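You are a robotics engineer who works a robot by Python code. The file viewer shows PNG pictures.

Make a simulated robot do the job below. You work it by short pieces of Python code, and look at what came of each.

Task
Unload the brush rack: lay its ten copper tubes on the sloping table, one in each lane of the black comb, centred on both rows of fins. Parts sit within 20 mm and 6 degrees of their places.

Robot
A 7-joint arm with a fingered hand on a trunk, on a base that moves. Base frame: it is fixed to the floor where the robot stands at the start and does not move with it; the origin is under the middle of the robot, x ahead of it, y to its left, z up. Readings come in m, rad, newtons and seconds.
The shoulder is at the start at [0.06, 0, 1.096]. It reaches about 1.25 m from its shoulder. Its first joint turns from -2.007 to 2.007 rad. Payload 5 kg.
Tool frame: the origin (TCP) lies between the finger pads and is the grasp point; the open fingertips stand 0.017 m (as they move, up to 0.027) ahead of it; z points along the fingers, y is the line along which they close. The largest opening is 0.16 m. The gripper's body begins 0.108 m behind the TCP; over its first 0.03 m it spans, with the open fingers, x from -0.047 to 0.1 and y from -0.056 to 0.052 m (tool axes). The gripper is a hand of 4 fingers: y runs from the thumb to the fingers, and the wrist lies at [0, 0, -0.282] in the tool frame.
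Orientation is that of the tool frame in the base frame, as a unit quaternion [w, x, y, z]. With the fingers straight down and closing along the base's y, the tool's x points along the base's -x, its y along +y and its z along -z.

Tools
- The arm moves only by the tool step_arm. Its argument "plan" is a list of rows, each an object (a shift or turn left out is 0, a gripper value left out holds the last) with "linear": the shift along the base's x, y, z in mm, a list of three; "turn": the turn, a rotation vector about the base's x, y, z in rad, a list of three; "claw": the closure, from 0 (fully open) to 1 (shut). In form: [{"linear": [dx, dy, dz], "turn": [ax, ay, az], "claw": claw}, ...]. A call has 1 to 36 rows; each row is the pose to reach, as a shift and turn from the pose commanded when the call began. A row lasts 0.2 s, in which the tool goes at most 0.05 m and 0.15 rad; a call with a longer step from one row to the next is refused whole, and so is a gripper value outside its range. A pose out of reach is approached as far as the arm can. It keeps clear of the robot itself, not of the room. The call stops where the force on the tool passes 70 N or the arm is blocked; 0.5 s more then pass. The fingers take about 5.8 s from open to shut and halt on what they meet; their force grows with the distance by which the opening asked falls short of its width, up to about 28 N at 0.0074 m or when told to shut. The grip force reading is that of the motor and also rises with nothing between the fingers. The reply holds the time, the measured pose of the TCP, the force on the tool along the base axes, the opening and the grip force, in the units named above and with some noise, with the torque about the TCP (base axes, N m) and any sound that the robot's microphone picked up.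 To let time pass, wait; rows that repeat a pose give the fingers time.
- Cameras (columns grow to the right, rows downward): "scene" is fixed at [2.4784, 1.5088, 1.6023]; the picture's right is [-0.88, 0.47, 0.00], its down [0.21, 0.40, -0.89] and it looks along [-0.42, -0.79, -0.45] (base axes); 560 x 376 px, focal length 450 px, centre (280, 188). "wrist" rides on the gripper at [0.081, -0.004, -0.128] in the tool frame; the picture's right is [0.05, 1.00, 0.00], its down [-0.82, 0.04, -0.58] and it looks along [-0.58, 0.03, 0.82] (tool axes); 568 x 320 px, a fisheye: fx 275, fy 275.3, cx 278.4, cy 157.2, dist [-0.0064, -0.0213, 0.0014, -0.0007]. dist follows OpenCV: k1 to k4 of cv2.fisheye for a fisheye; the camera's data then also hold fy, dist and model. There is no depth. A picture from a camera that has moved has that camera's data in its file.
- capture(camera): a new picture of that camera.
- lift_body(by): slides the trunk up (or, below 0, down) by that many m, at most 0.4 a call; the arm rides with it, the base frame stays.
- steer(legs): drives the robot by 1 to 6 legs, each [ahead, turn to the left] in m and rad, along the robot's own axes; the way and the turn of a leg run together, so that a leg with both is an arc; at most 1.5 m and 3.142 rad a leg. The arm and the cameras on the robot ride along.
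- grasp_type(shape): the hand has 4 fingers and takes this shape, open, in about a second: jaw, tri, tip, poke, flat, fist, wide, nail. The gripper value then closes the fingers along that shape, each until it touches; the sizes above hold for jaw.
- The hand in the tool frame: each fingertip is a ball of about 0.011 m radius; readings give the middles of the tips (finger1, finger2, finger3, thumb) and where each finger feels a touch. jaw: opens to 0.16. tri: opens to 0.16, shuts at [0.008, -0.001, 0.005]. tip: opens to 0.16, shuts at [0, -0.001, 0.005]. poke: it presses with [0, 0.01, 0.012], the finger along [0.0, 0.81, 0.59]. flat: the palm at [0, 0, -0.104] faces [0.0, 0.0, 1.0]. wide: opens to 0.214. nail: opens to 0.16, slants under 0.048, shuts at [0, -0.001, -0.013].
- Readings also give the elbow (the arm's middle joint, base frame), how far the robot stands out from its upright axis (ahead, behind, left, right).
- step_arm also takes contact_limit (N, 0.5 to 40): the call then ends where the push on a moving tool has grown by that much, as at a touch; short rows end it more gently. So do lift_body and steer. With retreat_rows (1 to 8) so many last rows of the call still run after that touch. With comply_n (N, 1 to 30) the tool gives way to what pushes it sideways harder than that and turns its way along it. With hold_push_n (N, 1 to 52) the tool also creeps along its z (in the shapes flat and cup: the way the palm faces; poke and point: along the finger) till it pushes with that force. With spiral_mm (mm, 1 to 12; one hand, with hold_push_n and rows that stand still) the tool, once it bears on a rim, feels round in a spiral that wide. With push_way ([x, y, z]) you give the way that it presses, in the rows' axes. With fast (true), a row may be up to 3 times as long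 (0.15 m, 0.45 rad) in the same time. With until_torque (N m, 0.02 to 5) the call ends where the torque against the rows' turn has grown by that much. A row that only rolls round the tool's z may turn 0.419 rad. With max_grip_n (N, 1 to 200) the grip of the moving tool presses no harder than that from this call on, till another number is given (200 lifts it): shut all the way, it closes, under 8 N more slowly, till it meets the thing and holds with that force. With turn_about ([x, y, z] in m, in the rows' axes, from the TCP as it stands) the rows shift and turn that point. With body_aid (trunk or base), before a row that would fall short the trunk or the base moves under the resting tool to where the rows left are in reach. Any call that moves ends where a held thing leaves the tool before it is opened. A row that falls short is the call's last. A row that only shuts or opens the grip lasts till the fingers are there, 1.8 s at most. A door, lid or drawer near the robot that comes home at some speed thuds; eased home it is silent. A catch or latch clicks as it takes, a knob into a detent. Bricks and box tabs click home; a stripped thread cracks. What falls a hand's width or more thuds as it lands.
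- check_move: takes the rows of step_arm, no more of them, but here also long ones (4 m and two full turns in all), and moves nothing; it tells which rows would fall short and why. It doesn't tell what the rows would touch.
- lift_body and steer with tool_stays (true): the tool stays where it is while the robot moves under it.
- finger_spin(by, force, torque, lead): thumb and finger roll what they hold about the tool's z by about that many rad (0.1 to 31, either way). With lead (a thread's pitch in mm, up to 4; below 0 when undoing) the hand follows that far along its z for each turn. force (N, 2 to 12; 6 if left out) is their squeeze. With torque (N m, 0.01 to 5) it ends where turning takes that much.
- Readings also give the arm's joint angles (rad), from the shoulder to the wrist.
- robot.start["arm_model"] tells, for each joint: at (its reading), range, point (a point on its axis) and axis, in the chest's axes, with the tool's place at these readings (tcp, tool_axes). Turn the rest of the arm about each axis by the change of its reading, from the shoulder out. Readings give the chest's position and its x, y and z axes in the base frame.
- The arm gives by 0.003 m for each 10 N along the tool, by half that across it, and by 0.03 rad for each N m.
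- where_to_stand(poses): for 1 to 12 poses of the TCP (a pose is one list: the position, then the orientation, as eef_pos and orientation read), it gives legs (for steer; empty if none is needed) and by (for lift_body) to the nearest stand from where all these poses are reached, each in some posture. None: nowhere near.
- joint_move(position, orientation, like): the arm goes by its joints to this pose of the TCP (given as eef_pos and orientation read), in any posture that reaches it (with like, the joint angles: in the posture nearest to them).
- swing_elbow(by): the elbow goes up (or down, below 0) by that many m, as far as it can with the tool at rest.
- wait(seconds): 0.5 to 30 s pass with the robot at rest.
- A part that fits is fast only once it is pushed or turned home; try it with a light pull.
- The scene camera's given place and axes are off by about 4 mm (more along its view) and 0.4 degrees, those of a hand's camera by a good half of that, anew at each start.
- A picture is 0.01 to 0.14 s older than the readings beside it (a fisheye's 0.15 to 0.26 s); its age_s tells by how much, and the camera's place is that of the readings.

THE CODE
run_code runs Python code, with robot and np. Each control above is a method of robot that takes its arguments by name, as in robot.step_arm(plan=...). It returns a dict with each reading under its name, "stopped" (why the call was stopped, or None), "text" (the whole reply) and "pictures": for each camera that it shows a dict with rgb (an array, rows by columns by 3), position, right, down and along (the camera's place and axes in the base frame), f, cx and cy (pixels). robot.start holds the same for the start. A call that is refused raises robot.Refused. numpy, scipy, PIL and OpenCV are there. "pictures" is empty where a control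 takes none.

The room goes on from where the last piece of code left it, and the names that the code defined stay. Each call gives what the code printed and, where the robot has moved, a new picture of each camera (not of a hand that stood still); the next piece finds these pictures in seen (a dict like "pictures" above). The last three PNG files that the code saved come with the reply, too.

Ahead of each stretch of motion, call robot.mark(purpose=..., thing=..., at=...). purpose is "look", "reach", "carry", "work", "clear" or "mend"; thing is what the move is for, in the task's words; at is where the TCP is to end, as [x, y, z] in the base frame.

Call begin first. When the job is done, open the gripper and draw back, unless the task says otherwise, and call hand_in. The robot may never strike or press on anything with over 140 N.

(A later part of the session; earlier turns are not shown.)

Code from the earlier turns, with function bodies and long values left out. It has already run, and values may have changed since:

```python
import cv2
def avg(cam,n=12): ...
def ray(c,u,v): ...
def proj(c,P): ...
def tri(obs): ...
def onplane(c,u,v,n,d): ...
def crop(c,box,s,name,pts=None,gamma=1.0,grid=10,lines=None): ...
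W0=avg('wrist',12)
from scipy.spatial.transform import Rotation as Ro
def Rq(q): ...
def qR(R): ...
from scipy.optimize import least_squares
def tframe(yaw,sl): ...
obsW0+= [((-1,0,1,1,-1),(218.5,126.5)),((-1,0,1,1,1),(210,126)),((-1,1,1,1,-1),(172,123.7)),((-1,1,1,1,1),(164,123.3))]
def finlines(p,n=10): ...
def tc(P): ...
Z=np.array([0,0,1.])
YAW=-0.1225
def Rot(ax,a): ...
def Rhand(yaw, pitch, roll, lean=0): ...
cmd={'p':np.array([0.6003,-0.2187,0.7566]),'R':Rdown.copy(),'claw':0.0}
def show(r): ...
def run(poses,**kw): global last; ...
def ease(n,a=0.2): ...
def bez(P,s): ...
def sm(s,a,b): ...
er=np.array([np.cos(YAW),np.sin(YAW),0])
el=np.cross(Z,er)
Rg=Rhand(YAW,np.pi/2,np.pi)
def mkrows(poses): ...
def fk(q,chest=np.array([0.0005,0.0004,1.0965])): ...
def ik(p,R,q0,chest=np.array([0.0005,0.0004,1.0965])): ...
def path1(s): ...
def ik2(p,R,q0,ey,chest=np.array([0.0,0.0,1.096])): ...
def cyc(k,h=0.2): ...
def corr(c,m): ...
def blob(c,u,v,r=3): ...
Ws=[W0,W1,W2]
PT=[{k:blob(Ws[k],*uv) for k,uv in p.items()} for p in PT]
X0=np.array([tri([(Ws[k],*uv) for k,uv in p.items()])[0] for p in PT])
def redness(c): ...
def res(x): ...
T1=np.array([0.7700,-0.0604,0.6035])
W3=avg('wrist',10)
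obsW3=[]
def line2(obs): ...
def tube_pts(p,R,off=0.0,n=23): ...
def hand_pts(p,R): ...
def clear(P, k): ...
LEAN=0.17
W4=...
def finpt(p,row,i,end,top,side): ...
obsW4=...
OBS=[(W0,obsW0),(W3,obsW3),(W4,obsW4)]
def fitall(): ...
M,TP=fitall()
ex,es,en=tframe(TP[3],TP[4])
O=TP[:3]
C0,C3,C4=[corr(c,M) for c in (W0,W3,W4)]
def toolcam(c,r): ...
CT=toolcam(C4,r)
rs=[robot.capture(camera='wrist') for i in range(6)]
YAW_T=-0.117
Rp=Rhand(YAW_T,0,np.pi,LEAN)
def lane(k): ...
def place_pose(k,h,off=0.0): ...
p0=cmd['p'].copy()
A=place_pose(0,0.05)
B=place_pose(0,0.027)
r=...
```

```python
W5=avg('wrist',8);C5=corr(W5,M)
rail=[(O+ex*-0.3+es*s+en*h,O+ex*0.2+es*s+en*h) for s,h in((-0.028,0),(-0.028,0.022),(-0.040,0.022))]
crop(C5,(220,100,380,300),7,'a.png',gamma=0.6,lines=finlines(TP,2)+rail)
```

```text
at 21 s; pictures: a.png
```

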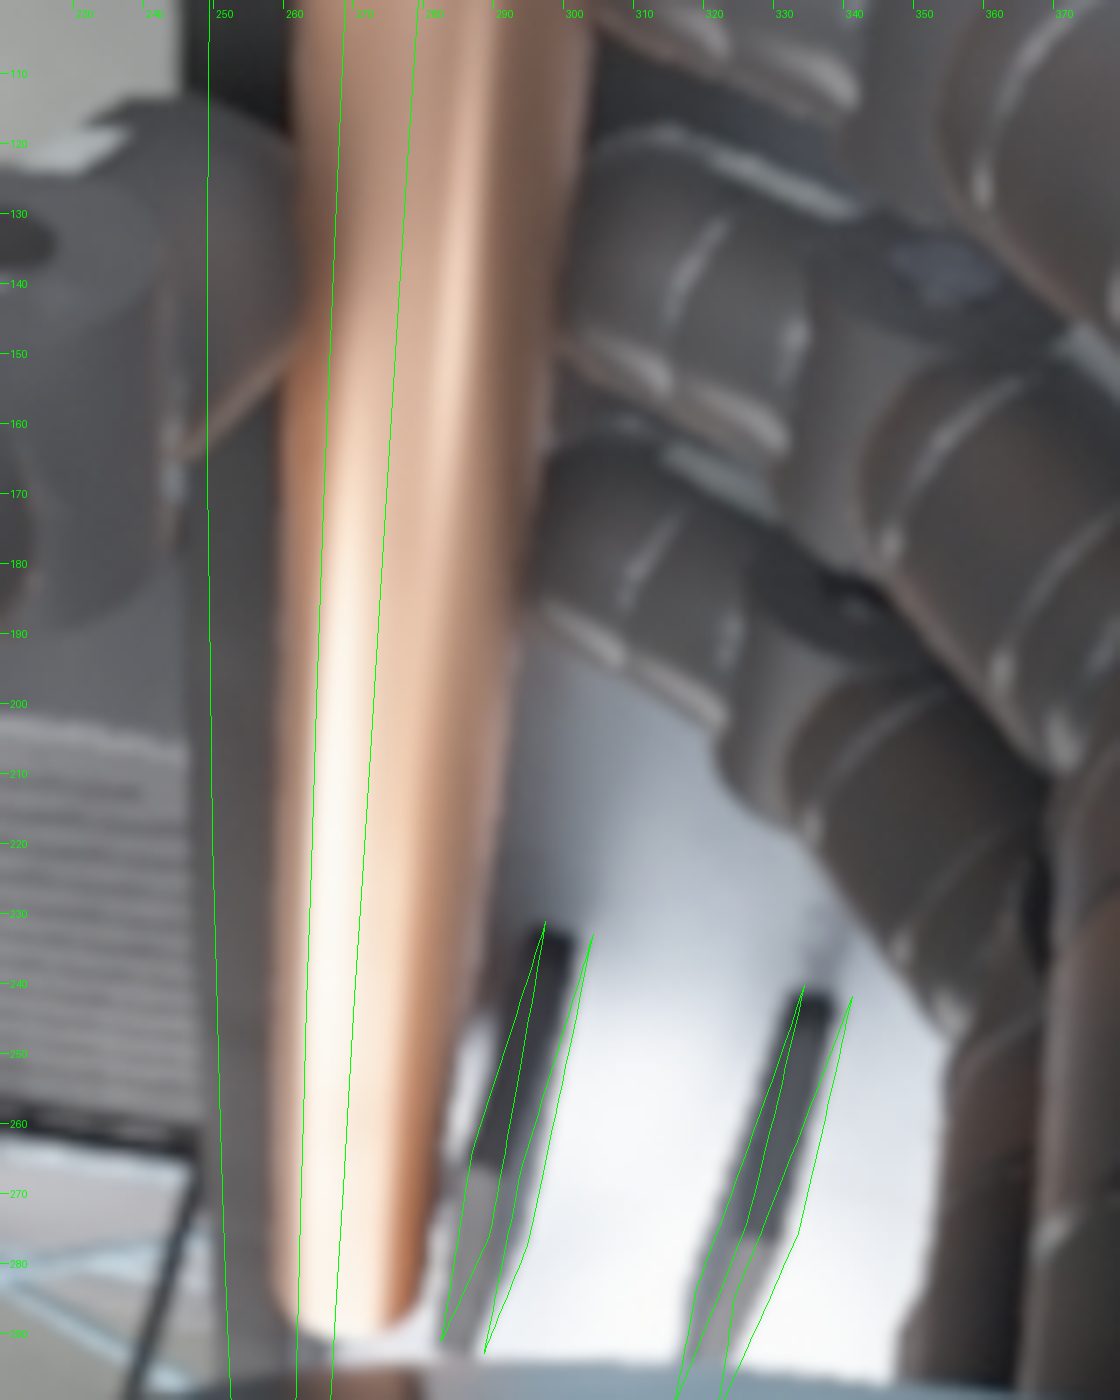

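```python
p0=cmd['p'].copy();U=p0+0.06*Z
robot.mark(purpose='clear',thing='copper tube 1',at=[float(a) for a in U])
r=run([(p0,cmd['R'],0.81)]+[(p0+(U-p0)*s,Rp,c) for s,c in ((0.15,0.81),(0.55,0.78),(1,0.76))])
W6=avg('wrist',8);C6=corr(W6,M)
crop(C6,(200,100,400,300),6,'a.png',gamma=0.6,pts=[O+ex*x+es*-0.017+en*0.011 for x in(-0.17,-0.1,0)])
S2=avg('scene',8);crop(S2,(330,100,470,220),10,'b.png',gamma=0.7)
```

```text
t 22.9 stop None pos [ 0.7337 -0.2649  0.7699] err mm [ 0.5 -0.6 -1.3] rot [-0.002 -0.002  0.   ] F [-0.5, 0.0, 0.9] T [0.01, 0.03, 0.03] gap 0.0379 grip 0.1
  q [0.555, 0.892, 0.173, 1.578, 0.037, 0.731, 1.216] chest [0.0003, 0.0001, 1.0963] {"joints allow a turn about the tool's z of": [2.443, -5.061]}
at 23 s; pictures: scene, wrist, a.png, b.png
```

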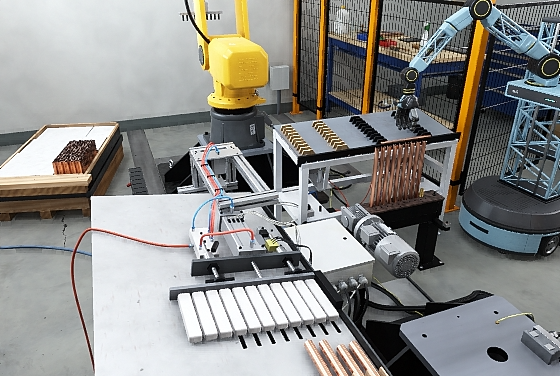

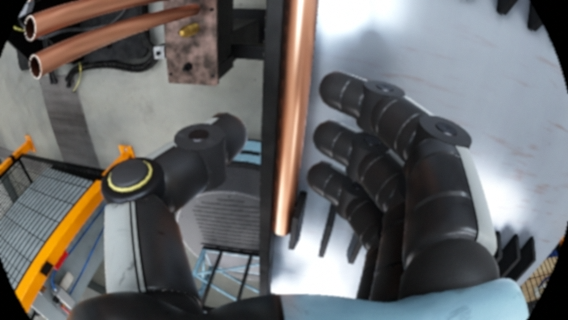

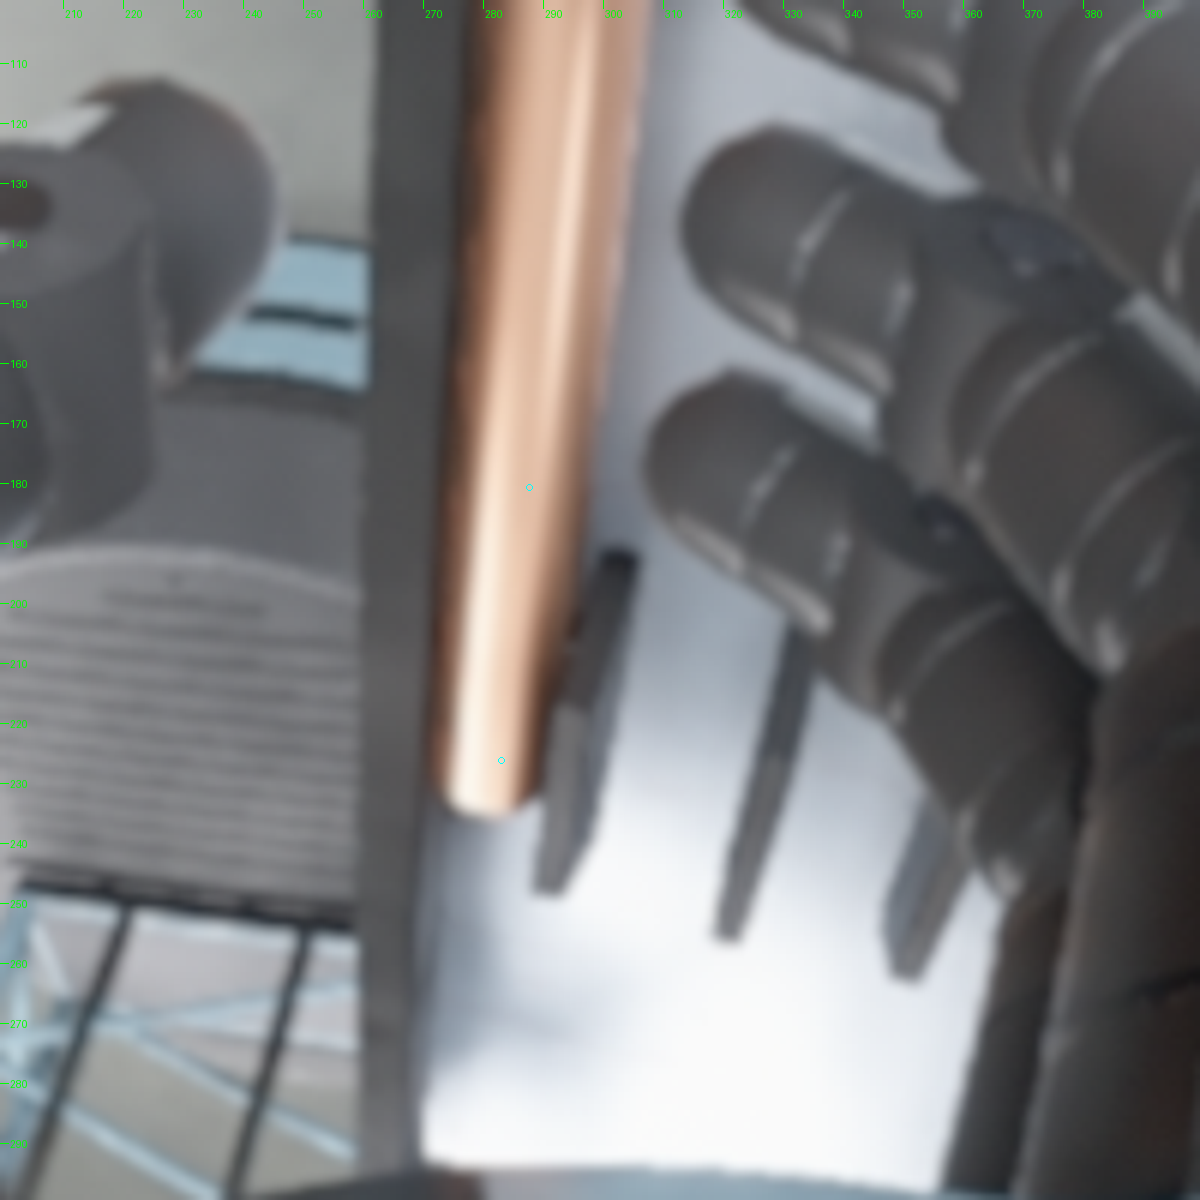

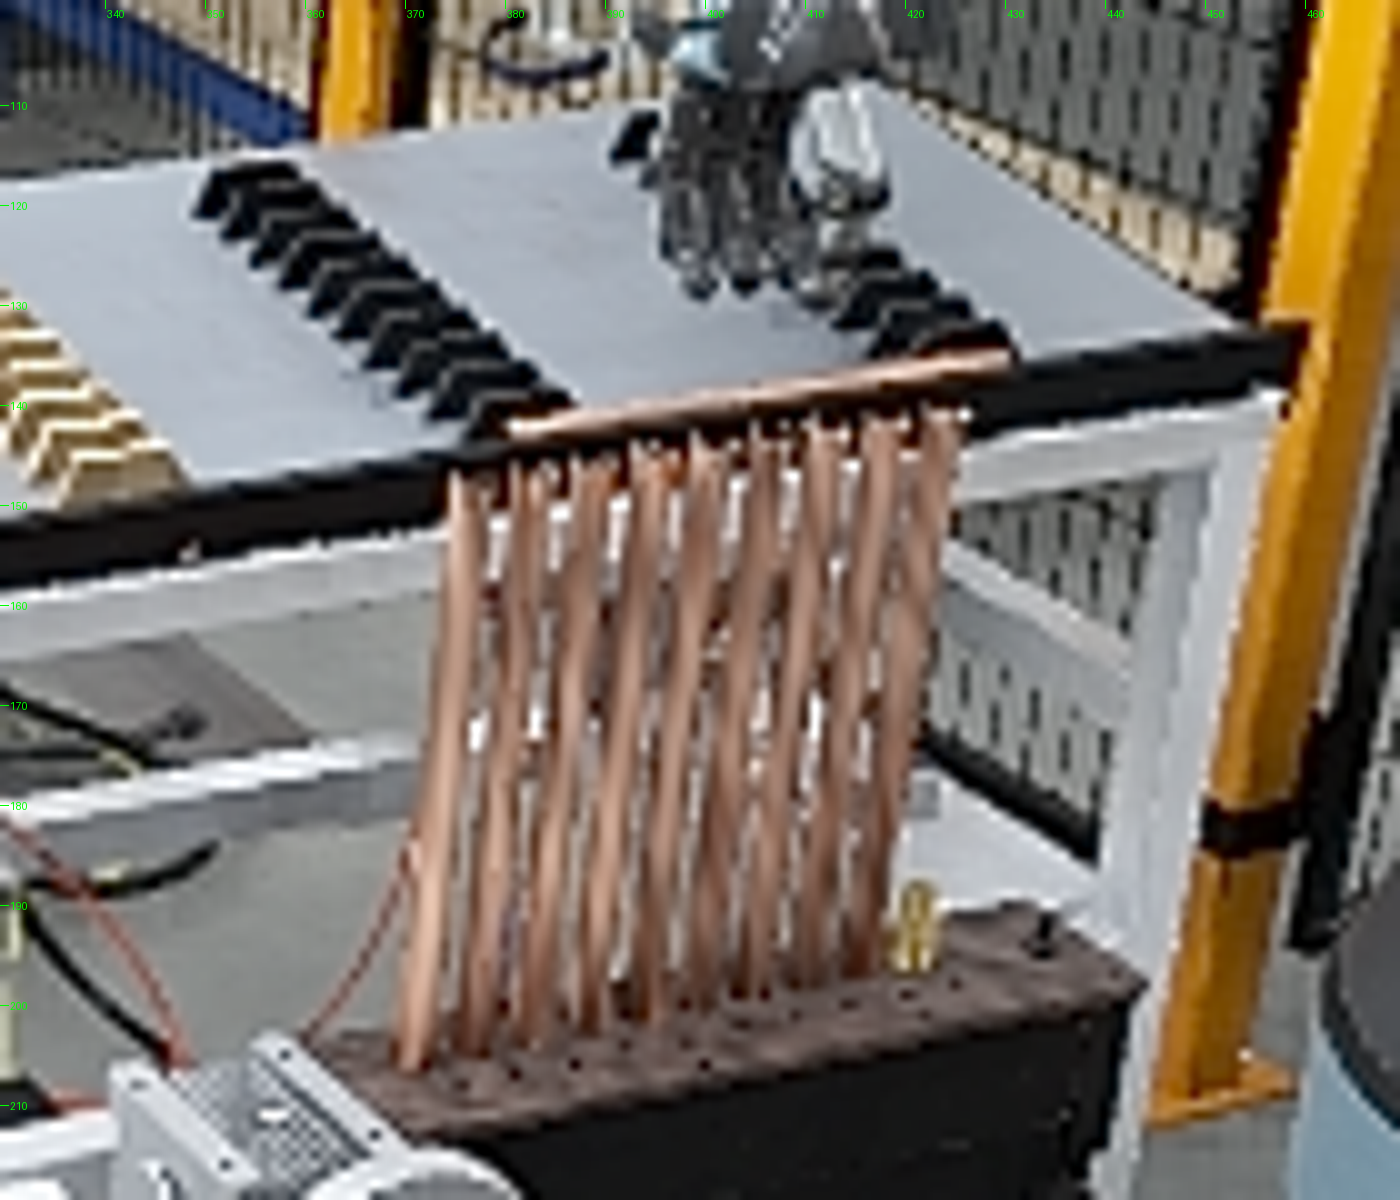

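```python
OBS+=[(W5,[((-1,0,1,0,0),(298.7,232.5)),((-1,0,1,1,0),(288.5,266.3)),((-1,1,1,0,0),(335.3,241.3)),((-1,1,1,1,0),(328,276.5))]),
(W6,[((-1,0,1,0,0),(302.5,191)),((-1,0,1,1,0),(294.6,217.5)),((-1,0,-1,1,0),(291,248.7)),((-1,1,-1,1,0),(320.7,256.5)),((-1,2,-1,1,0),(350.5,263))])]
M,TP=fitall();ex,es,en=tframe(TP[3],TP[4]);O=TP[:3];C6=corr(W6,M)
for v,a,b in[(180,272.7,299),(110,277.5,307.5)]: print(tc(onplane(C6,a,v,en,en@O+0.011)),tc(onplane(C6,b,v,en,en@O+0.011)))
print('end',tc(onplane(C6,281,235.7,en,en@O+0.022)))
def Tk(k): return T1+0.035*k*er
def Gk(k): return Tk(k)-0.004*er-0.001*el
def resample(fn,vmax=0.034,wmax=0.135,a=0.2):
    ss=np.linspace(0,1,201);Q=[fn(s) for s in ss]
    d=[0]+[ (( np.linalg.norm(Q[i+1][0]-Q[i][0])/vmax)**4+(Ro.from_matrix(Q[i+1][1]@Q[i][1].T).magnitude()/wmax)**4)**0.25 for i in range(200)]
    d=np.cumsum(d);n=int(np.ceil(d[-1]/(1-a*0.95)))
    return [fn(np.interp(e*d[-1],d,ss)) for e in ease(n,a)]
def back_path(k,p0,up=0.0,stand=0.04):
    E=Gk(k)-stand*er
    def fn(s):
        p=bez([p0,p0+(0.03+up)*Z+0.05*el,E-0.07*er+(0.24+up*0.3)*Z,E-0.07*er+0.01*Z,E],s)
        w=np.interp(s,[0,0.04,0.9,1],[0,0,1,1])
        return p,Rhand(YAW_T+(YAW-YAW_T)*s,np.pi/2*w,np.pi,LEAN*(1-w)),0.74
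    return resample(fn)
P=back_path(1,cmd['p'].copy())
q=np.array(last['joint angles'])
for p,R,c in P:
    q,e=ik(p,R,q);print(p,np.round(clear(hand_pts(p,R),1),3),q.round(2))
print(mkrows(P)[1:])
```

```text
[-0.0008  0.0016 -0.0029 -0.0007 -0.0002  0.0018] [ 0.7354 -0.2834  0.6826 -0.1214  0.1289  0.0344  0.2954  0.0322  0.0958  0.0524  0.0063  0.0673] [-6.9573  7.3857] 0.7291243100469504 [ 0.7673 -0.0292  0.4382]
[-0.4 -0.1 -1.9 -0.2 -2.  -0.4  0.5  0.6  0.4 -0.2  1.1  0.8  0.4 -0.5  1.2 -1.4  0.9 -1.8 -0.2 -1.7 -0.1 -2.1 -0.1 -1.9]
[-0.1015 -0.0312  0.011 ] [-0.0936 -0.0046  0.011 ]
[-0.0238 -0.0305  0.011 ] [-0.0187 -0.0048  0.011 ]
end [-0.1715 -0.0147  0.022 ]
[ 0.7336 -0.2592  0.7741] [0.142 0.268 0.037] [0.55 0.88 0.17 1.58 0.04 0.73 1.22]
[ 0.7336 -0.2498  0.7786] [0.136 0.266 0.041] [0.55 0.86 0.18 1.63 0.05 0.67 1.22]
[ 0.7325 -0.236   0.7838] [0.127 0.263 0.046] [0.56 0.81 0.21 1.73 0.07 0.54 1.22]
[ 0.7298 -0.2154  0.7889] [0.114 0.258 0.051] [0.58 0.77 0.25 1.85 0.09 0.35 1.21]
[ 0.726  -0.1925  0.7911] [0.101 0.251 0.055] [0.61 0.74 0.31 1.97 0.1  0.15 1.2 ]
[ 0.7217 -0.1694  0.7893] [0.091 0.242 0.062] [ 0.64  0.73  0.37  2.07  0.1  -0.07  1.2 ]
[ 0.7173 -0.1471  0.7831] [0.079 0.23  0.065] [ 0.65  0.76  0.41  2.17  0.08 -0.3   1.22]
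[ 0.7135 -0.1263  0.7724] [0.071 0.211 0.07 ] [ 0.64  0.81  0.43  2.24  0.06 -0.53  1.23]
[ 0.7106 -0.1078  0.7574] [0.068 0.191 0.071] [ 0.62  0.89  0.43  2.29  0.03 -0.77  1.23]
[ 0.709  -0.0921  0.7386] [0.068 0.168 0.075] [ 0.59  0.99  0.42  2.31 -0.01 -1.01  1.22]
[ 0.7091 -0.0794  0.7171] [0.068 0.144 0.085] [ 0.56  1.11  0.4   2.29 -0.06 -1.23  1.2 ]
[ 0.7112 -0.0699  0.6937] [0.064 0.119 0.095] [ 0.53  1.23  0.38  2.25 -0.11 -1.42  1.19]
[ 0.7155 -0.0632  0.6697] [0.061 0.093 0.1  ] [ 0.5   1.35  0.35  2.18 -0.18 -1.57  1.18]
[ 0.7224 -0.0593  0.6464] [0.056 0.068 0.108] [ 0.47  1.46  0.33  2.09 -0.24 -1.7   1.18]
[ 0.7319 -0.0579  0.6265] [0.049 0.045 0.114] [ 0.44  1.55  0.3   1.98 -0.29 -1.8   1.18]
[ 0.7433 -0.0583  0.6123] [0.04  0.028 0.117] [ 0.42  1.6   0.3   1.9  -0.31 -1.82  1.18]
[ 0.7554 -0.0596  0.6049] [0.029 0.019 0.118] [ 0.42  1.61  0.3   1.86 -0.31 -1.8   1.19]
[ 0.7609 -0.0603  0.6035] [0.024 0.017 0.119] [ 0.42  1.61  0.3   1.85 -0.3  -1.79  1.19]
(np.float64(0.025311996296485527), 0.11937820480451707)
at 23 s; pictures: none, as the robot has not moved
```

```python
def fl(p): return [float(a) for a in p]
robot.mark(purpose='reach',thing='copper tube 2',at=fl(Gk(1)))
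r=run(P)
def tube_edges(c,rows,u0=240,u1=335):
    g=c['rgbf'];red=(g[...,0]-g[...,2])/(g.sum(2)+20);o=[]
    for v in rows:
        p=red[v-1:v+2].mean(0);m=u0+np.argmax(cv2.blur(p[None,u0:u1],(15,1))[0]);th=0.45*np.median(p[m-8:m+8]);a=b=m
        while p[a]>th and a>u0:a-=1
        while p[b]>th and b<u1:b+=1
        o.append((v,a+(th-p[a])/(p[a+1]-p[a]),b-(th-p[b])/(p[b-1]-p[b])))
    return o
def look_tube(k):
    c=corr(avg('wrist',4),M);o=[]
    for v,a,b in tube_edges(c,(8,25,45,65,85)):
        A,B=onplane(c,a,v,er,er@Tk(k)),onplane(c,b,v,er,er@Tk(k));o.append((A[2],((A+B)/2-Tk(k))@el,(A-B)@el))
    o=np.array(o);print('z,lateral,width\n',o.T);return c,np.median(o[:,1])
c,dl=look_tube(1)
crop(c,(200,150,360,300),8,'a.png',gamma=0.6,pts=[np.r_[Tk(1)[:2],0.438]-0.011*er,np.r_[Tk(0)[:2],0.488]])
```

```text
t 26.8 stop None pos [ 0.7609 -0.0608  0.6032] err mm [-0.  -0.5 -0.3] rot [ 0.001 -0.004 -0.001] F [-0.6, -1.3, 0.0] T [-0.01, -0.02, -0.02] gap 0.0412 grip 0.1
  q [0.424, 1.613, 0.304, 1.847, -0.309, -1.785, 1.187] chest [0.0001, 0.0001, 1.0959] {"joints allow a turn about the tool's z of": [1.571, -4.363]}
z,lateral,width
 [[ 0.6711  0.66    0.6467  0.6331  0.6189]
 [-0.0004 -0.0006 -0.0005 -0.0005 -0.0004]
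 [ 0.0214  0.0209  0.0216  0.0204  0.0198]]
at 27 s; pictures: scene, wrist, a.png
```

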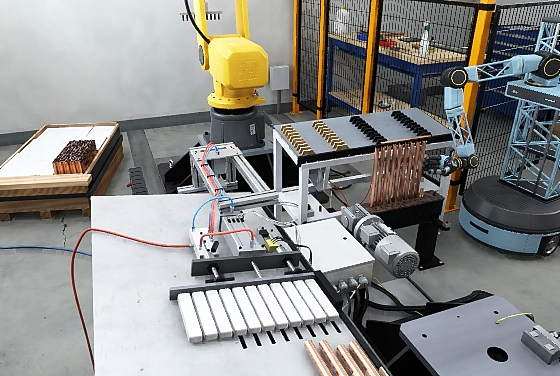

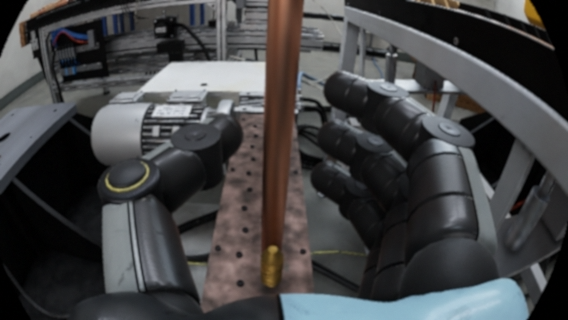

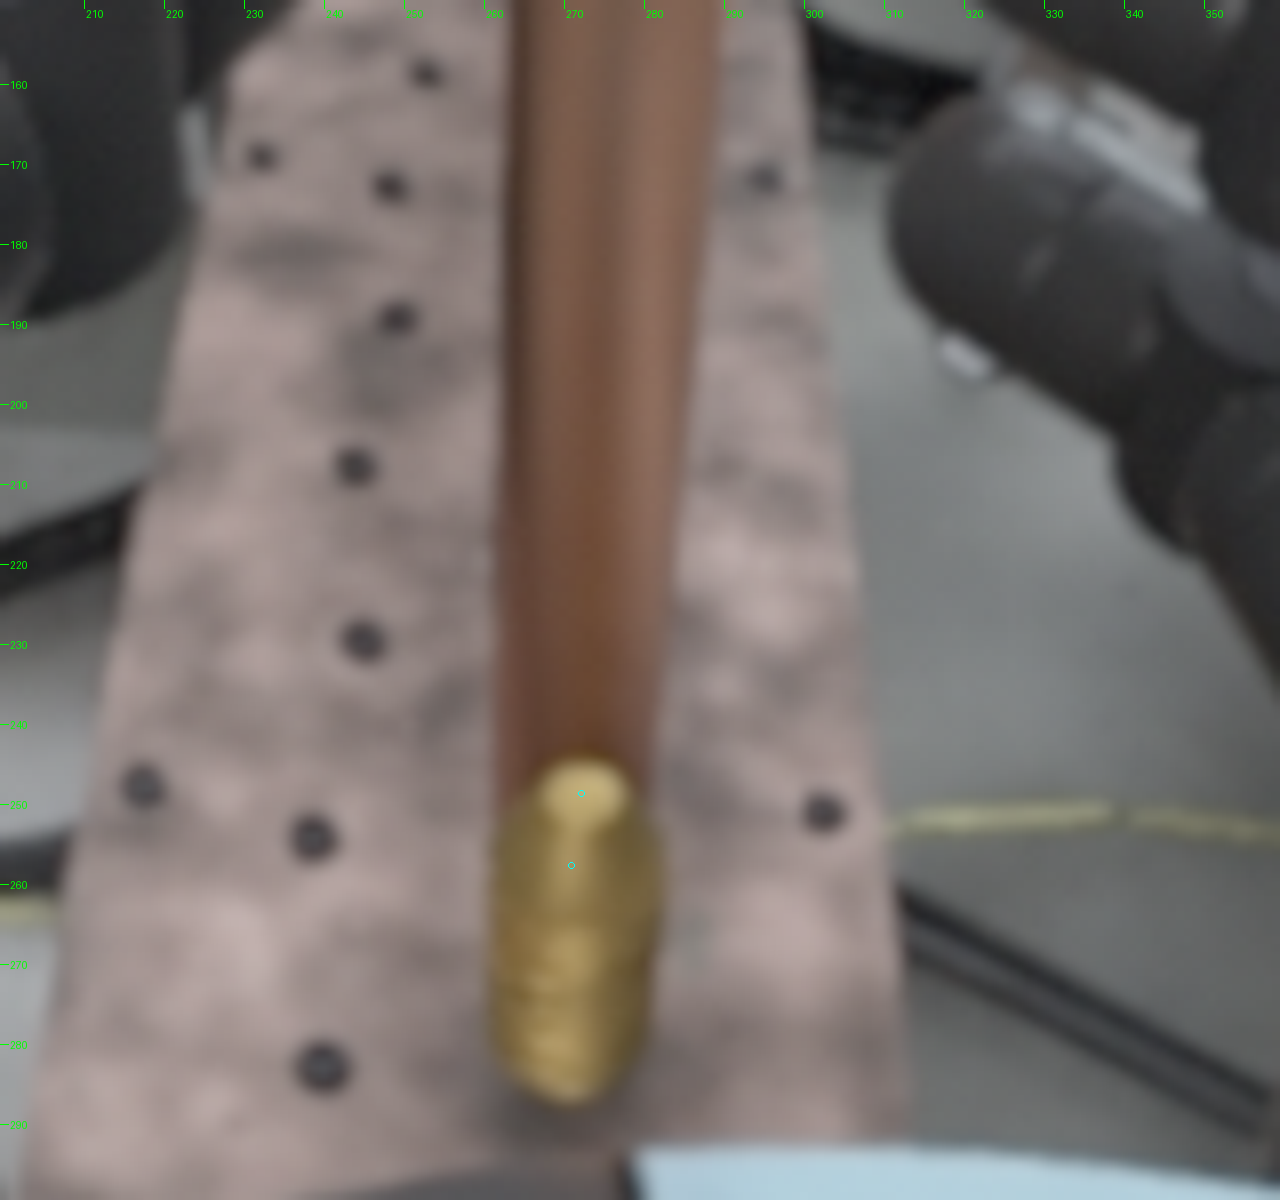

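```python
def Gk(k): return Tk(k)-0.003*er-0.001*el
p0=cmd['p'].copy();G=Gk(1)
r=run([(p0+(G-p0)*s,Rg,0.78) for s in (0.3,0.7,0.95,1)]+[(G,Rg,1.0)],max_grip_n=18)
def lane(k): return 0.0346*(k-0.5)-0.0005
def carry_path(k,p0):
    H=place_pose(k,0.052);p1=p0+0.065*Z
    def fn(s):
        if s<0.15: return p0+(p1-p0)*s/0.15,Rg,None
        s=(s-0.15)/0.85
        p=bez([p1,p1+0.07*Z-0.008*er,p1+(0.19+0.004*k)*Z-0.04*er,H+0.13*Z+0.03*el,H+0.05*en,H],s)
        w=np.interp(s,[0,0.1,0.16,0.82,0.88,1],[0,0,0.04,0.97,1,1])
        return p,Rhand(YAW+(YAW_T-YAW)*w,np.pi/2*(1-w),np.pi,LEAN*w),None
    return resample(fn,a=0.15)
for k in (1,5,9):
    P=carry_path(k,Gk(k));print(k,len(P))
    for p,R,c in P: print(p,np.round(clear(tube_pts(p,R),k+1),3),np.round(clear(hand_pts(p,R),k+1),3))
```

```text
t 29.2 stop None pos [ 0.8017 -0.0645  0.6052] err mm [0.1 0.8 1.7] rot [ 0.001 -0.001  0.002] F [0.1, 0.6, -0.3] T [-0.03, -0.01, -0.02] gap 0.0177 grip 18.5
  q [0.419, 1.602, 0.321, 1.772, -0.293, -1.7, 1.197] chest [0.0001, 0.0002, 1.0959] {'touch': [[0.0294, 0.0091, 0.0039], [-0.0001, 0.0091, 0.0029], [-0.03, 0.0097, 0.0032], [0.0007, -0.0123, 0.0027]], "joints allow a turn about the tool's z of": [1.571, -4.363]}
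1 20
[ 0.8016 -0.0653  0.6106] [ 0.013 -0.011  0.17 ] [0.019 0.023 0.118]
[ 0.8016 -0.0653  0.6283] [ 0.013 -0.011  0.17 ] [0.019 0.04  0.115]
[ 0.8016 -0.0653  0.6567] [ 0.013 -0.011  0.17 ] [0.019 0.067 0.112]
[ 0.7986 -0.0653  0.6902] [ 0.016 -0.011  0.169] [0.022 0.1   0.11 ]
[ 0.7924 -0.0685  0.7225] [ 0.02  -0.003  0.165] [0.025 0.133 0.107]
[ 0.7864 -0.0754  0.7475] [0.025 0.022 0.158] [0.028 0.158 0.099]
[ 0.7803 -0.0855  0.7684] [0.035 0.051 0.149] [0.031 0.18  0.095]
[ 0.774  -0.0993  0.7869] [0.05  0.086 0.136] [0.04  0.201 0.093]
[ 0.7676 -0.1165  0.8022] [0.068 0.121 0.12 ] [0.055 0.221 0.095]
[ 0.7613 -0.1365  0.8139] [0.089 0.157 0.101] [0.074 0.24  0.093]
[ 0.7553 -0.1583  0.8216] [0.11  0.191 0.081] [0.093 0.257 0.091]
[ 0.7497 -0.181   0.8253] [0.13  0.224 0.059] [0.112 0.273 0.086]
[ 0.7447 -0.2037  0.8248] [0.148 0.253 0.041] [0.131 0.284 0.081]
[ 0.7404 -0.2254  0.8204] [0.164 0.277 0.034] [0.146 0.289 0.076]
[ 0.7367 -0.2451  0.8123] [0.177 0.293 0.039] [0.157 0.292 0.069]
[ 0.7338 -0.2619  0.8009] [0.188 0.301 0.045] [0.167 0.291 0.058]
[ 0.7317 -0.2753  0.7867] [0.196 0.301 0.05 ] [0.173 0.288 0.046]
[ 0.7299 -0.2879  0.7626] [0.207 0.292 0.032] [0.175 0.278 0.022]
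[ 0.7293 -0.2921  0.7456] [0.212 0.284 0.014] [0.175 0.268 0.004]
[ 0.7292 -0.2931  0.7388] [0.213 0.28  0.007] [ 0.174  0.264 -0.003]
5 23
[ 0.9406 -0.0824  0.6099] [ 0.013 -0.011  0.17 ] [0.019 0.009 0.118]
[ 0.9406 -0.0824  0.6256] [ 0.013 -0.011  0.17 ] [0.019 0.025 0.116]
[ 0.9406 -0.0824  0.6506] [ 0.013 -0.011  0.169] [0.019 0.05  0.112]
[ 0.9386 -0.0824  0.6833] [ 0.015 -0.011  0.169] [0.021 0.082 0.109]
[ 0.9311 -0.0858  0.7158] [ 0.022 -0.009  0.165] [0.025 0.117 0.107]
[ 0.9206 -0.0949  0.7433] [0.031 0.017 0.155] [0.031 0.154 0.095]
[ 0.9089 -0.1078  0.765 ] [0.046 0.044 0.142] [0.041 0.178 0.087]
[ 0.8951 -0.1248  0.7842] [0.069 0.072 0.124] [0.057 0.201 0.082]
[ 0.88   -0.145   0.8005] [0.095 0.102 0.104] [0.081 0.224 0.082]
[ 0.864  -0.1676  0.8138] [0.123 0.131 0.082] [0.108 0.246 0.081]
[ 0.8475 -0.1919  0.8243] [0.153 0.16  0.057] [0.137 0.268 0.082]
[ 0.8309 -0.2174  0.8321] [0.182 0.192 0.032] [0.166 0.289 0.083]
[ 0.8143 -0.2437  0.8374] [0.209 0.226 0.008] [0.196 0.308 0.086]
[ 0.7979 -0.2704  0.8403] [0.236 0.261 0.013] [0.225 0.324 0.087]
[ 0.7819 -0.2972  0.8406] [0.26  0.296 0.023] [0.254 0.34  0.085]
[ 0.7664 -0.3237  0.8384] [0.281 0.331 0.031] [0.28  0.355 0.081]
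[ 0.7519 -0.3494  0.8333] [0.299 0.362 0.038] [0.304 0.369 0.075]
[ 0.7388 -0.3733  0.8252] [0.313 0.387 0.043] [0.327 0.38  0.066]
[ 0.7278 -0.3943  0.814 ] [0.326 0.404 0.048] [0.344 0.389 0.055]
[ 0.7189 -0.4124  0.7981] [0.338 0.412 0.047] [0.356 0.394 0.04 ]
[ 0.7138 -0.4245  0.7776] [0.349 0.41  0.029] [0.364 0.392 0.019]
[ 0.7127 -0.4285  0.7627] [0.353 0.406 0.014] [0.365 0.386 0.003]
[ 0.7126 -0.4294  0.7566] [0.354 0.403 0.007] [ 0.365  0.383 -0.003]
9 28
[ 1.0795 -0.0995  0.6091] [ 9.    -0.011  0.169] [9.    0.008 0.117]
[ 1.0795 -0.0995  0.6223] [ 9.    -0.011  0.169] [9.    0.021 0.116]
[ 1.0795 -0.0995  0.6432] [ 9.    -0.011  0.169] [9.    0.042 0.113]
[ 1.0792 -0.0995  0.6717] [ 9.    -0.011  0.169] [9.    0.071 0.11 ]
[ 1.0725 -0.1016  0.7046] [ 9.    -0.011  0.167] [9.    0.104 0.109]
[ 1.0603 -0.1106  0.7343] [9.    0.008 0.156] [9.    0.139 0.096]
[ 1.0456 -0.124   0.7572] [9.    0.036 0.142] [9.    0.17  0.084]
[ 1.0286 -0.1412  0.7768] [9.    0.064 0.124] [9.    0.195 0.075]
[ 1.0099 -0.1612  0.7936] [9.    0.091 0.103] [9.    0.217 0.073]
[ 0.9903 -0.1831  0.8076] [9.    0.119 0.08 ] [9.    0.24  0.074]
[ 0.9701 -0.2062  0.8195] [9.    0.148 0.056] [9.    0.262 0.076]
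[ 0.9496 -0.2302  0.8293] [9.    0.177 0.031] [9.    0.285 0.079]
[ 0.929  -0.2549  0.8374] [9.    0.206 0.006] [9.    0.307 0.084]
[ 0.9082 -0.28    0.8439] [ 9.     0.235 -0.006] [9.    0.326 0.088]
[ 0.8875 -0.3055  0.849 ] [9.    0.263 0.003] [9.    0.344 0.09 ]
[ 0.8667 -0.3314  0.8528] [9.    0.293 0.011] [9.    0.363 0.091]
[ 0.8461 -0.3574  0.8551] [9.    0.322 0.018] [9.    0.383 0.091]
[ 0.8257 -0.3835  0.8562] [9.    0.353 0.024] [9.    0.402 0.09 ]
[ 0.8054 -0.4097  0.8558] [9.    0.385 0.03 ] [9.    0.421 0.087]
[ 0.7855 -0.4359  0.8539] [9.    0.418 0.035] [9.    0.441 0.083]
[ 0.7659 -0.4619  0.8502] [9.    0.451 0.04 ] [9.    0.46  0.078]
[ 0.7472 -0.4874  0.8444] [9.    0.482 0.044] [9.    0.478 0.071]
[ 0.7297 -0.5117  0.8361] [9.    0.508 0.048] [9.    0.493 0.061]
[ 0.7146 -0.5333  0.8249] [9.    0.527 0.051] [9.    0.506 0.05 ]
[ 0.7028 -0.5515  0.8092] [9.    0.537 0.043] [9.    0.514 0.033]
[ 0.6972 -0.5616  0.7922] [9.    0.538 0.026] [9.    0.514 0.015]
[ 0.6961 -0.5648  0.7797] [9.    0.536 0.013] [9.    0.51  0.003]
[ 0.6959 -0.5656  0.7744] [9.    0.534 0.007] [ 9.     0.508 -0.003]
at 29 s; pictures: scene, wrist
```

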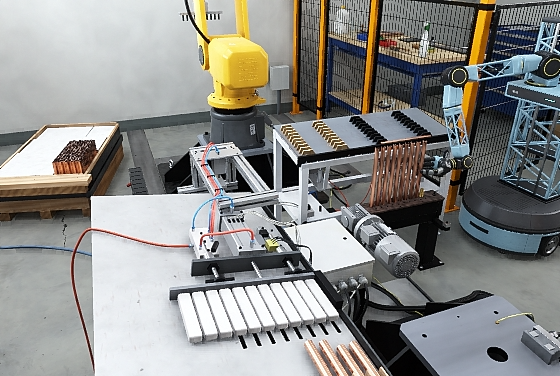

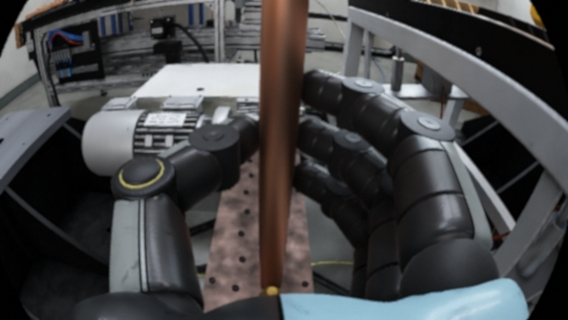

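```python
def clear(P,k):
    d1=d2=9
    for j in range(10):
        c=T1+0.035*j*er;top=0.772 if j>=k else 0.49
        dr=np.clip(np.linalg.norm(P[:,:2]-c[:2],axis=1)-0.011,0,None);d=np.hypot(dr,np.clip(P[:,2]-top,0,None)).min()-0.011
        if j>=k:d1=min(d1,d)
        else:d2=min(d2,d)
    Q=(P-O)@np.array([ex,es,en]).T
    return d1,d2,np.hypot(np.clip(-0.04-Q[:,1],0,None),np.clip(Q[:,2]-0.033,0,None)).min()-0.011
def inhand(r):
    t=np.array(r['fingertips']);u=np.array(r['touch']);assert len(u)==4 and 0.015<r['finger_gap']<0.022,'grip?'
    d=(u-t)[:,1:];c=u[:,1:]+0.011*d/np.linalg.norm(d,axis=1)[:,None];c=(c[:3].mean(0)+c[3])/2
    print('in hand',c,t[:,1]);return np.r_[0,c]
def place_pose(k,h): return O+ex*(-0.004)+es*lane(k)+en*h-Rp@IH
def carry_path(k,p0):
    H=place_pose(k,0.052);p1=p0+0.065*Z;e=0.80-0.025*k
    def fn(s):
        if s<0.15: return p0+(p1-p0)*s/0.15,Rg,None
        s=(s-0.15)/0.85
        p=bez([p1,p1+0.08*Z-0.008*er,p1+(0.20+0.007*k)*Z-0.04*er,H+0.14*Z+0.03*el,H+0.05*en,H],s)
        w=np.interp(s,[0,0.08,0.14,e,e+0.06,1],[0,0,0.04,0.97,1,1])
        return p,Rhand(YAW+(YAW_T-YAW)*w,np.pi/2*(1-w),np.pi,LEAN*w),None
    return resample(fn,a=0.15)
IH=inhand(r)
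for k in range(1,10):
    P=carry_path(k,Gk(k));print(k,len(P),np.min([clear(tube_pts(p,R),k+1) for p,R,c in P[:-4]],0),np.min([clear(hand_pts(p,R),k+1) for p,R,c in P[:-4]],0),np.round(mkrows(P)[1:],3))
robot.mark(purpose='carry',thing='copper tube 2',at=fl(place_pose(1,0.024)))
r=run(carry_path(1,cmd['p'].copy()));IH=(IH+inhand(r))/2
c=corr(avg('wrist',4),M)
crop(c,(220,150,380,300),7,'a.png',gamma=0.6,lines=finlines(TP,4))
print(tc(np.array(r['eef_pos'])+Rp@IH))
```

```text
in hand [-0.0011  0.0009] [ 0.0164  0.017   0.0177 -0.0227]
1 21 [ 0.013 -0.011  0.05 ] [0.0192 0.0804 0.0641] [0.033 0.126]
2 21 [ 0.013 -0.011  0.047] [0.0192 0.0755 0.0685] [0.036 0.128]
3 22 [ 0.013  -0.011   0.0451] [0.0192 0.0691 0.067 ] [0.07  0.124]
4 23 [ 0.013  -0.011   0.0439] [0.0192 0.0689 0.065 ] [0.105 0.123]
5 24 [ 0.013  -0.011   0.0433] [0.0192 0.0687 0.0626] [0.14  0.124]
6 26 [ 0.013  -0.011   0.0404] [0.0192 0.0682 0.0571] [0.175 0.121]
7 27 [ 0.013  -0.011   0.0405] [0.0192 0.0682 0.0555] [0.21  0.123]
8 29 [ 0.013  -0.011   0.0412] [0.0192 0.0678 0.0511] [0.245 0.12 ]
9 30 [ 9.     -0.011   0.0417] [9.     0.0678 0.05  ] [0.28  0.123]
time_s: 31.5
eef_pos: [0.7697, -0.1117, 0.8047]
orientation: [0.004, 0.865, -0.066, 0.497]
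force: [0.3, -0.4, 0.0]
ft_torque: [-0.04, 0.04, -0.02]
finger_gap: 0.0
grip_force: 0.5
shape: jaw
fingertips: [[0.0301, 0.0085, 0.0056], [-0.0012, 0.0111, 0.0057], [-0.03, 0.0095, 0.0058], [-0.0005, -0.0118, 0.0027]]
joint angles: [0.607, 0.897, 0.461, 2.234, -0.005, -0.935, 1.227]
elbow: [0.411, -0.2223, 1.3757]
joints allow a turn about the tool's z of: [3.142, -5.76]
trunk travel left (down, up): [-0.451, 0.539]
robot x, y, heading: [0.0003, -0.0012, 0.001]
stands out: [0.809, 0.31, 0.35, 0.35]
chest position: [0.0003, 0.0002, 1.096]
chest axes: [[1.0, 0.0, -0.0003], [0.0, 1.0, -0.0001], [0.0003, 0.0001, 1.0]]
stopped in row 10: the held thing left the tool; the commanded pose is now the measured one
t 31.5 stop stopped in row 10: the held thing left the tool; the commanded pose is now the measured one pos [ 0.7697 -0.1117  0.8047] err mm [0. 0. 0.] rot [0. 0. 0.] F [0.3, -0.4, 0.0] T [-0.04, 0.04, -0.02] gap 0.0 grip 0.5
  q [0.607, 0.897, 0.461, 2.234, -0.005, -0.935, 1.227] chest [0.0003, 0.0002, 1.096] {"joints allow a turn about the tool's z of": [3.142, -5.76], 'stopped in row 10': 'the held thing left the tool; the commanded pose is now the measured one'}
Traceback (most recent call last):
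  File "code28", line 29, in <module>
    r=run(carry_path(1,cmd['p'].copy()));IH=(IH+inhand(r))/2
                                                ~~~~~~^^^
  File "code28", line 12, in inhand
    t=np.array(r['fingertips']);u=np.array(r['touch']);assert len(u)==4 and 0.015<r['finger_gap']<0.022,'grip?'
                                           ~^^^^^^^^^
KeyError: 'touch'
at 32 s; pictures: scene, wrist
```

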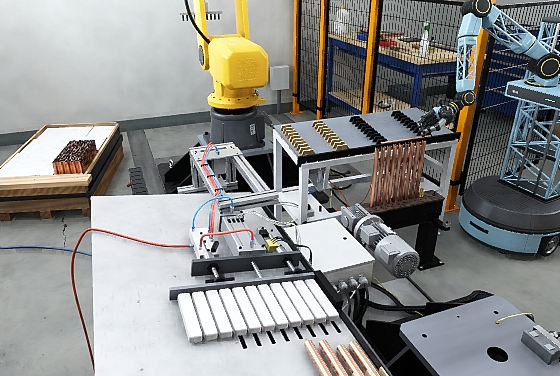

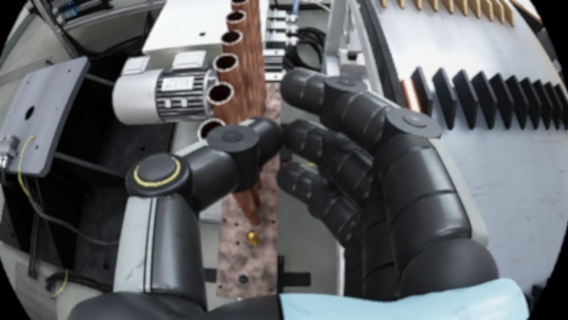

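```python
S3=avg('scene',8);crop(S3,(330,100,470,220),10,'a.png',gamma=0.7)
W7=avg('wrist',8);C7=corr(W7,M)
crop(C7,(170,0,330,300),5,'b.png',gamma=0.7,pts=[np.r_[Tk(k)[:2],0.770] for k in range(1,8)]+[np.r_[Tk(1)[:2],0.438],np.r_[Tk(0)[:2],0.488]])
print(np.abs(S3['rgbf']-S2['rgbf'])[140:200,410:432].mean(2).max())
```

```text
183.79166666666666
at 32 s; pictures: a.png, b.png
```

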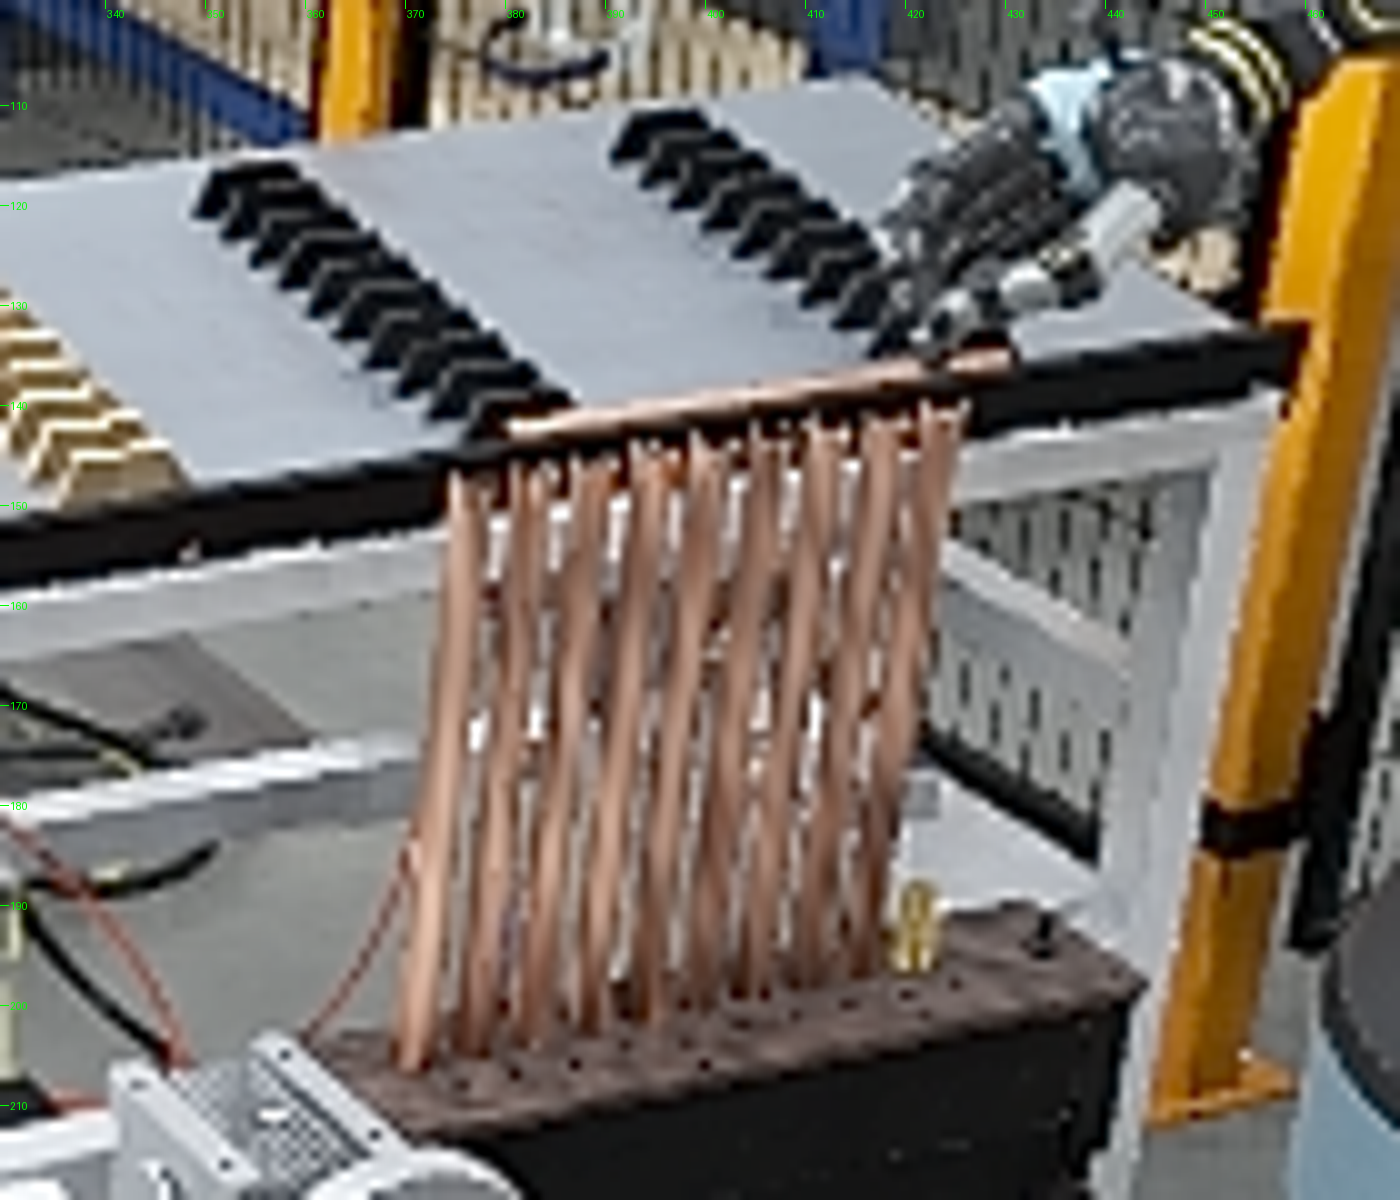

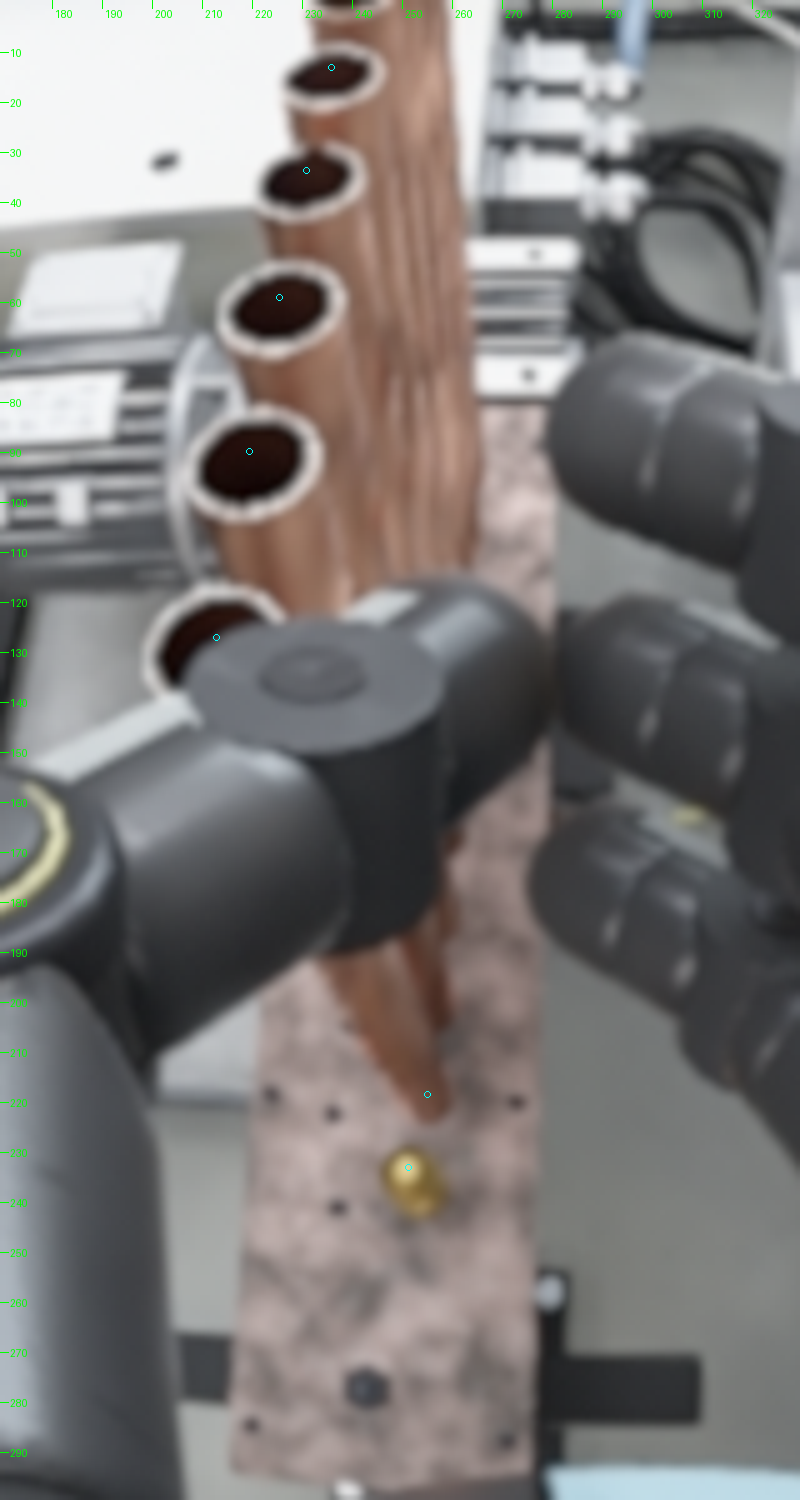

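```python
from scipy.spatial.transform import Slerp
p0=cmd['p'].copy();sl=Slerp([0,1],Ro.from_matrix([cmd['R'],Rg]));E=Gk(1)-0.045*er
P=resample(lambda s:(bez([p0,p0-0.04*er-0.05*Z,E-0.04*er+0.02*Z,E],s),sl(min(1,s/0.85)).as_matrix(),0.74),vmax=0.03)
print(np.min([clear(hand_pts(p,R),1) for p,R,c in P],0))
robot.mark(purpose='mend',thing='copper tube 2',at=fl(Gk(1)))
r=run(P);c,dl=look_tube(1)
crop(c,(200,150,360,300),8,'a.png',gamma=0.6,pts=[np.r_[Tk(1)[:2],0.438]-0.011*er,np.r_[Tk(0)[:2],0.488]])
for uv in [(213,130.3),(220,92.3),(225.7,61.3),(231.5,36),(236.2,14.8)]:
    Q=onplane(C7,*uv,Z,0.768)-T1;print(Q@er,Q@el)
```

```text
[0.0256 0.074  0.0732]
t 34.3 stop None pos [ 0.759  -0.058   0.6047] err mm [2.  1.8 1.2] rot [ 0.002 -0.006  0.004] F [-0.6, -0.5, -0.6] T [0.02, -0.03, 0.0] gap 0.0424 grip 0.1
  q [0.443, 1.625, 0.321, 1.847, -0.333, -1.782, 1.162] chest [0.0009, 0.0005, 1.098] {"joints allow a turn about the tool's z of": [1.396, -4.363]}
z,lateral,width
 [[0.6727 0.6615 0.6481 0.6343 0.62  ]
 [0.0004 0.0001 0.0001 0.     0.0003]
 [0.0212 0.0209 0.0213 0.0202 0.0198]]
0.03333756288847355 9.464510012364749e-05
0.06888178672479649 -0.00032123020978552753
0.10394831401599004 -6.533525581895337e-05
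0.138783024606453 -0.0004642817639225843
0.17445650263182216 -0.00029113259109872004
at 34 s; pictures: scene, wrist, a.png
```

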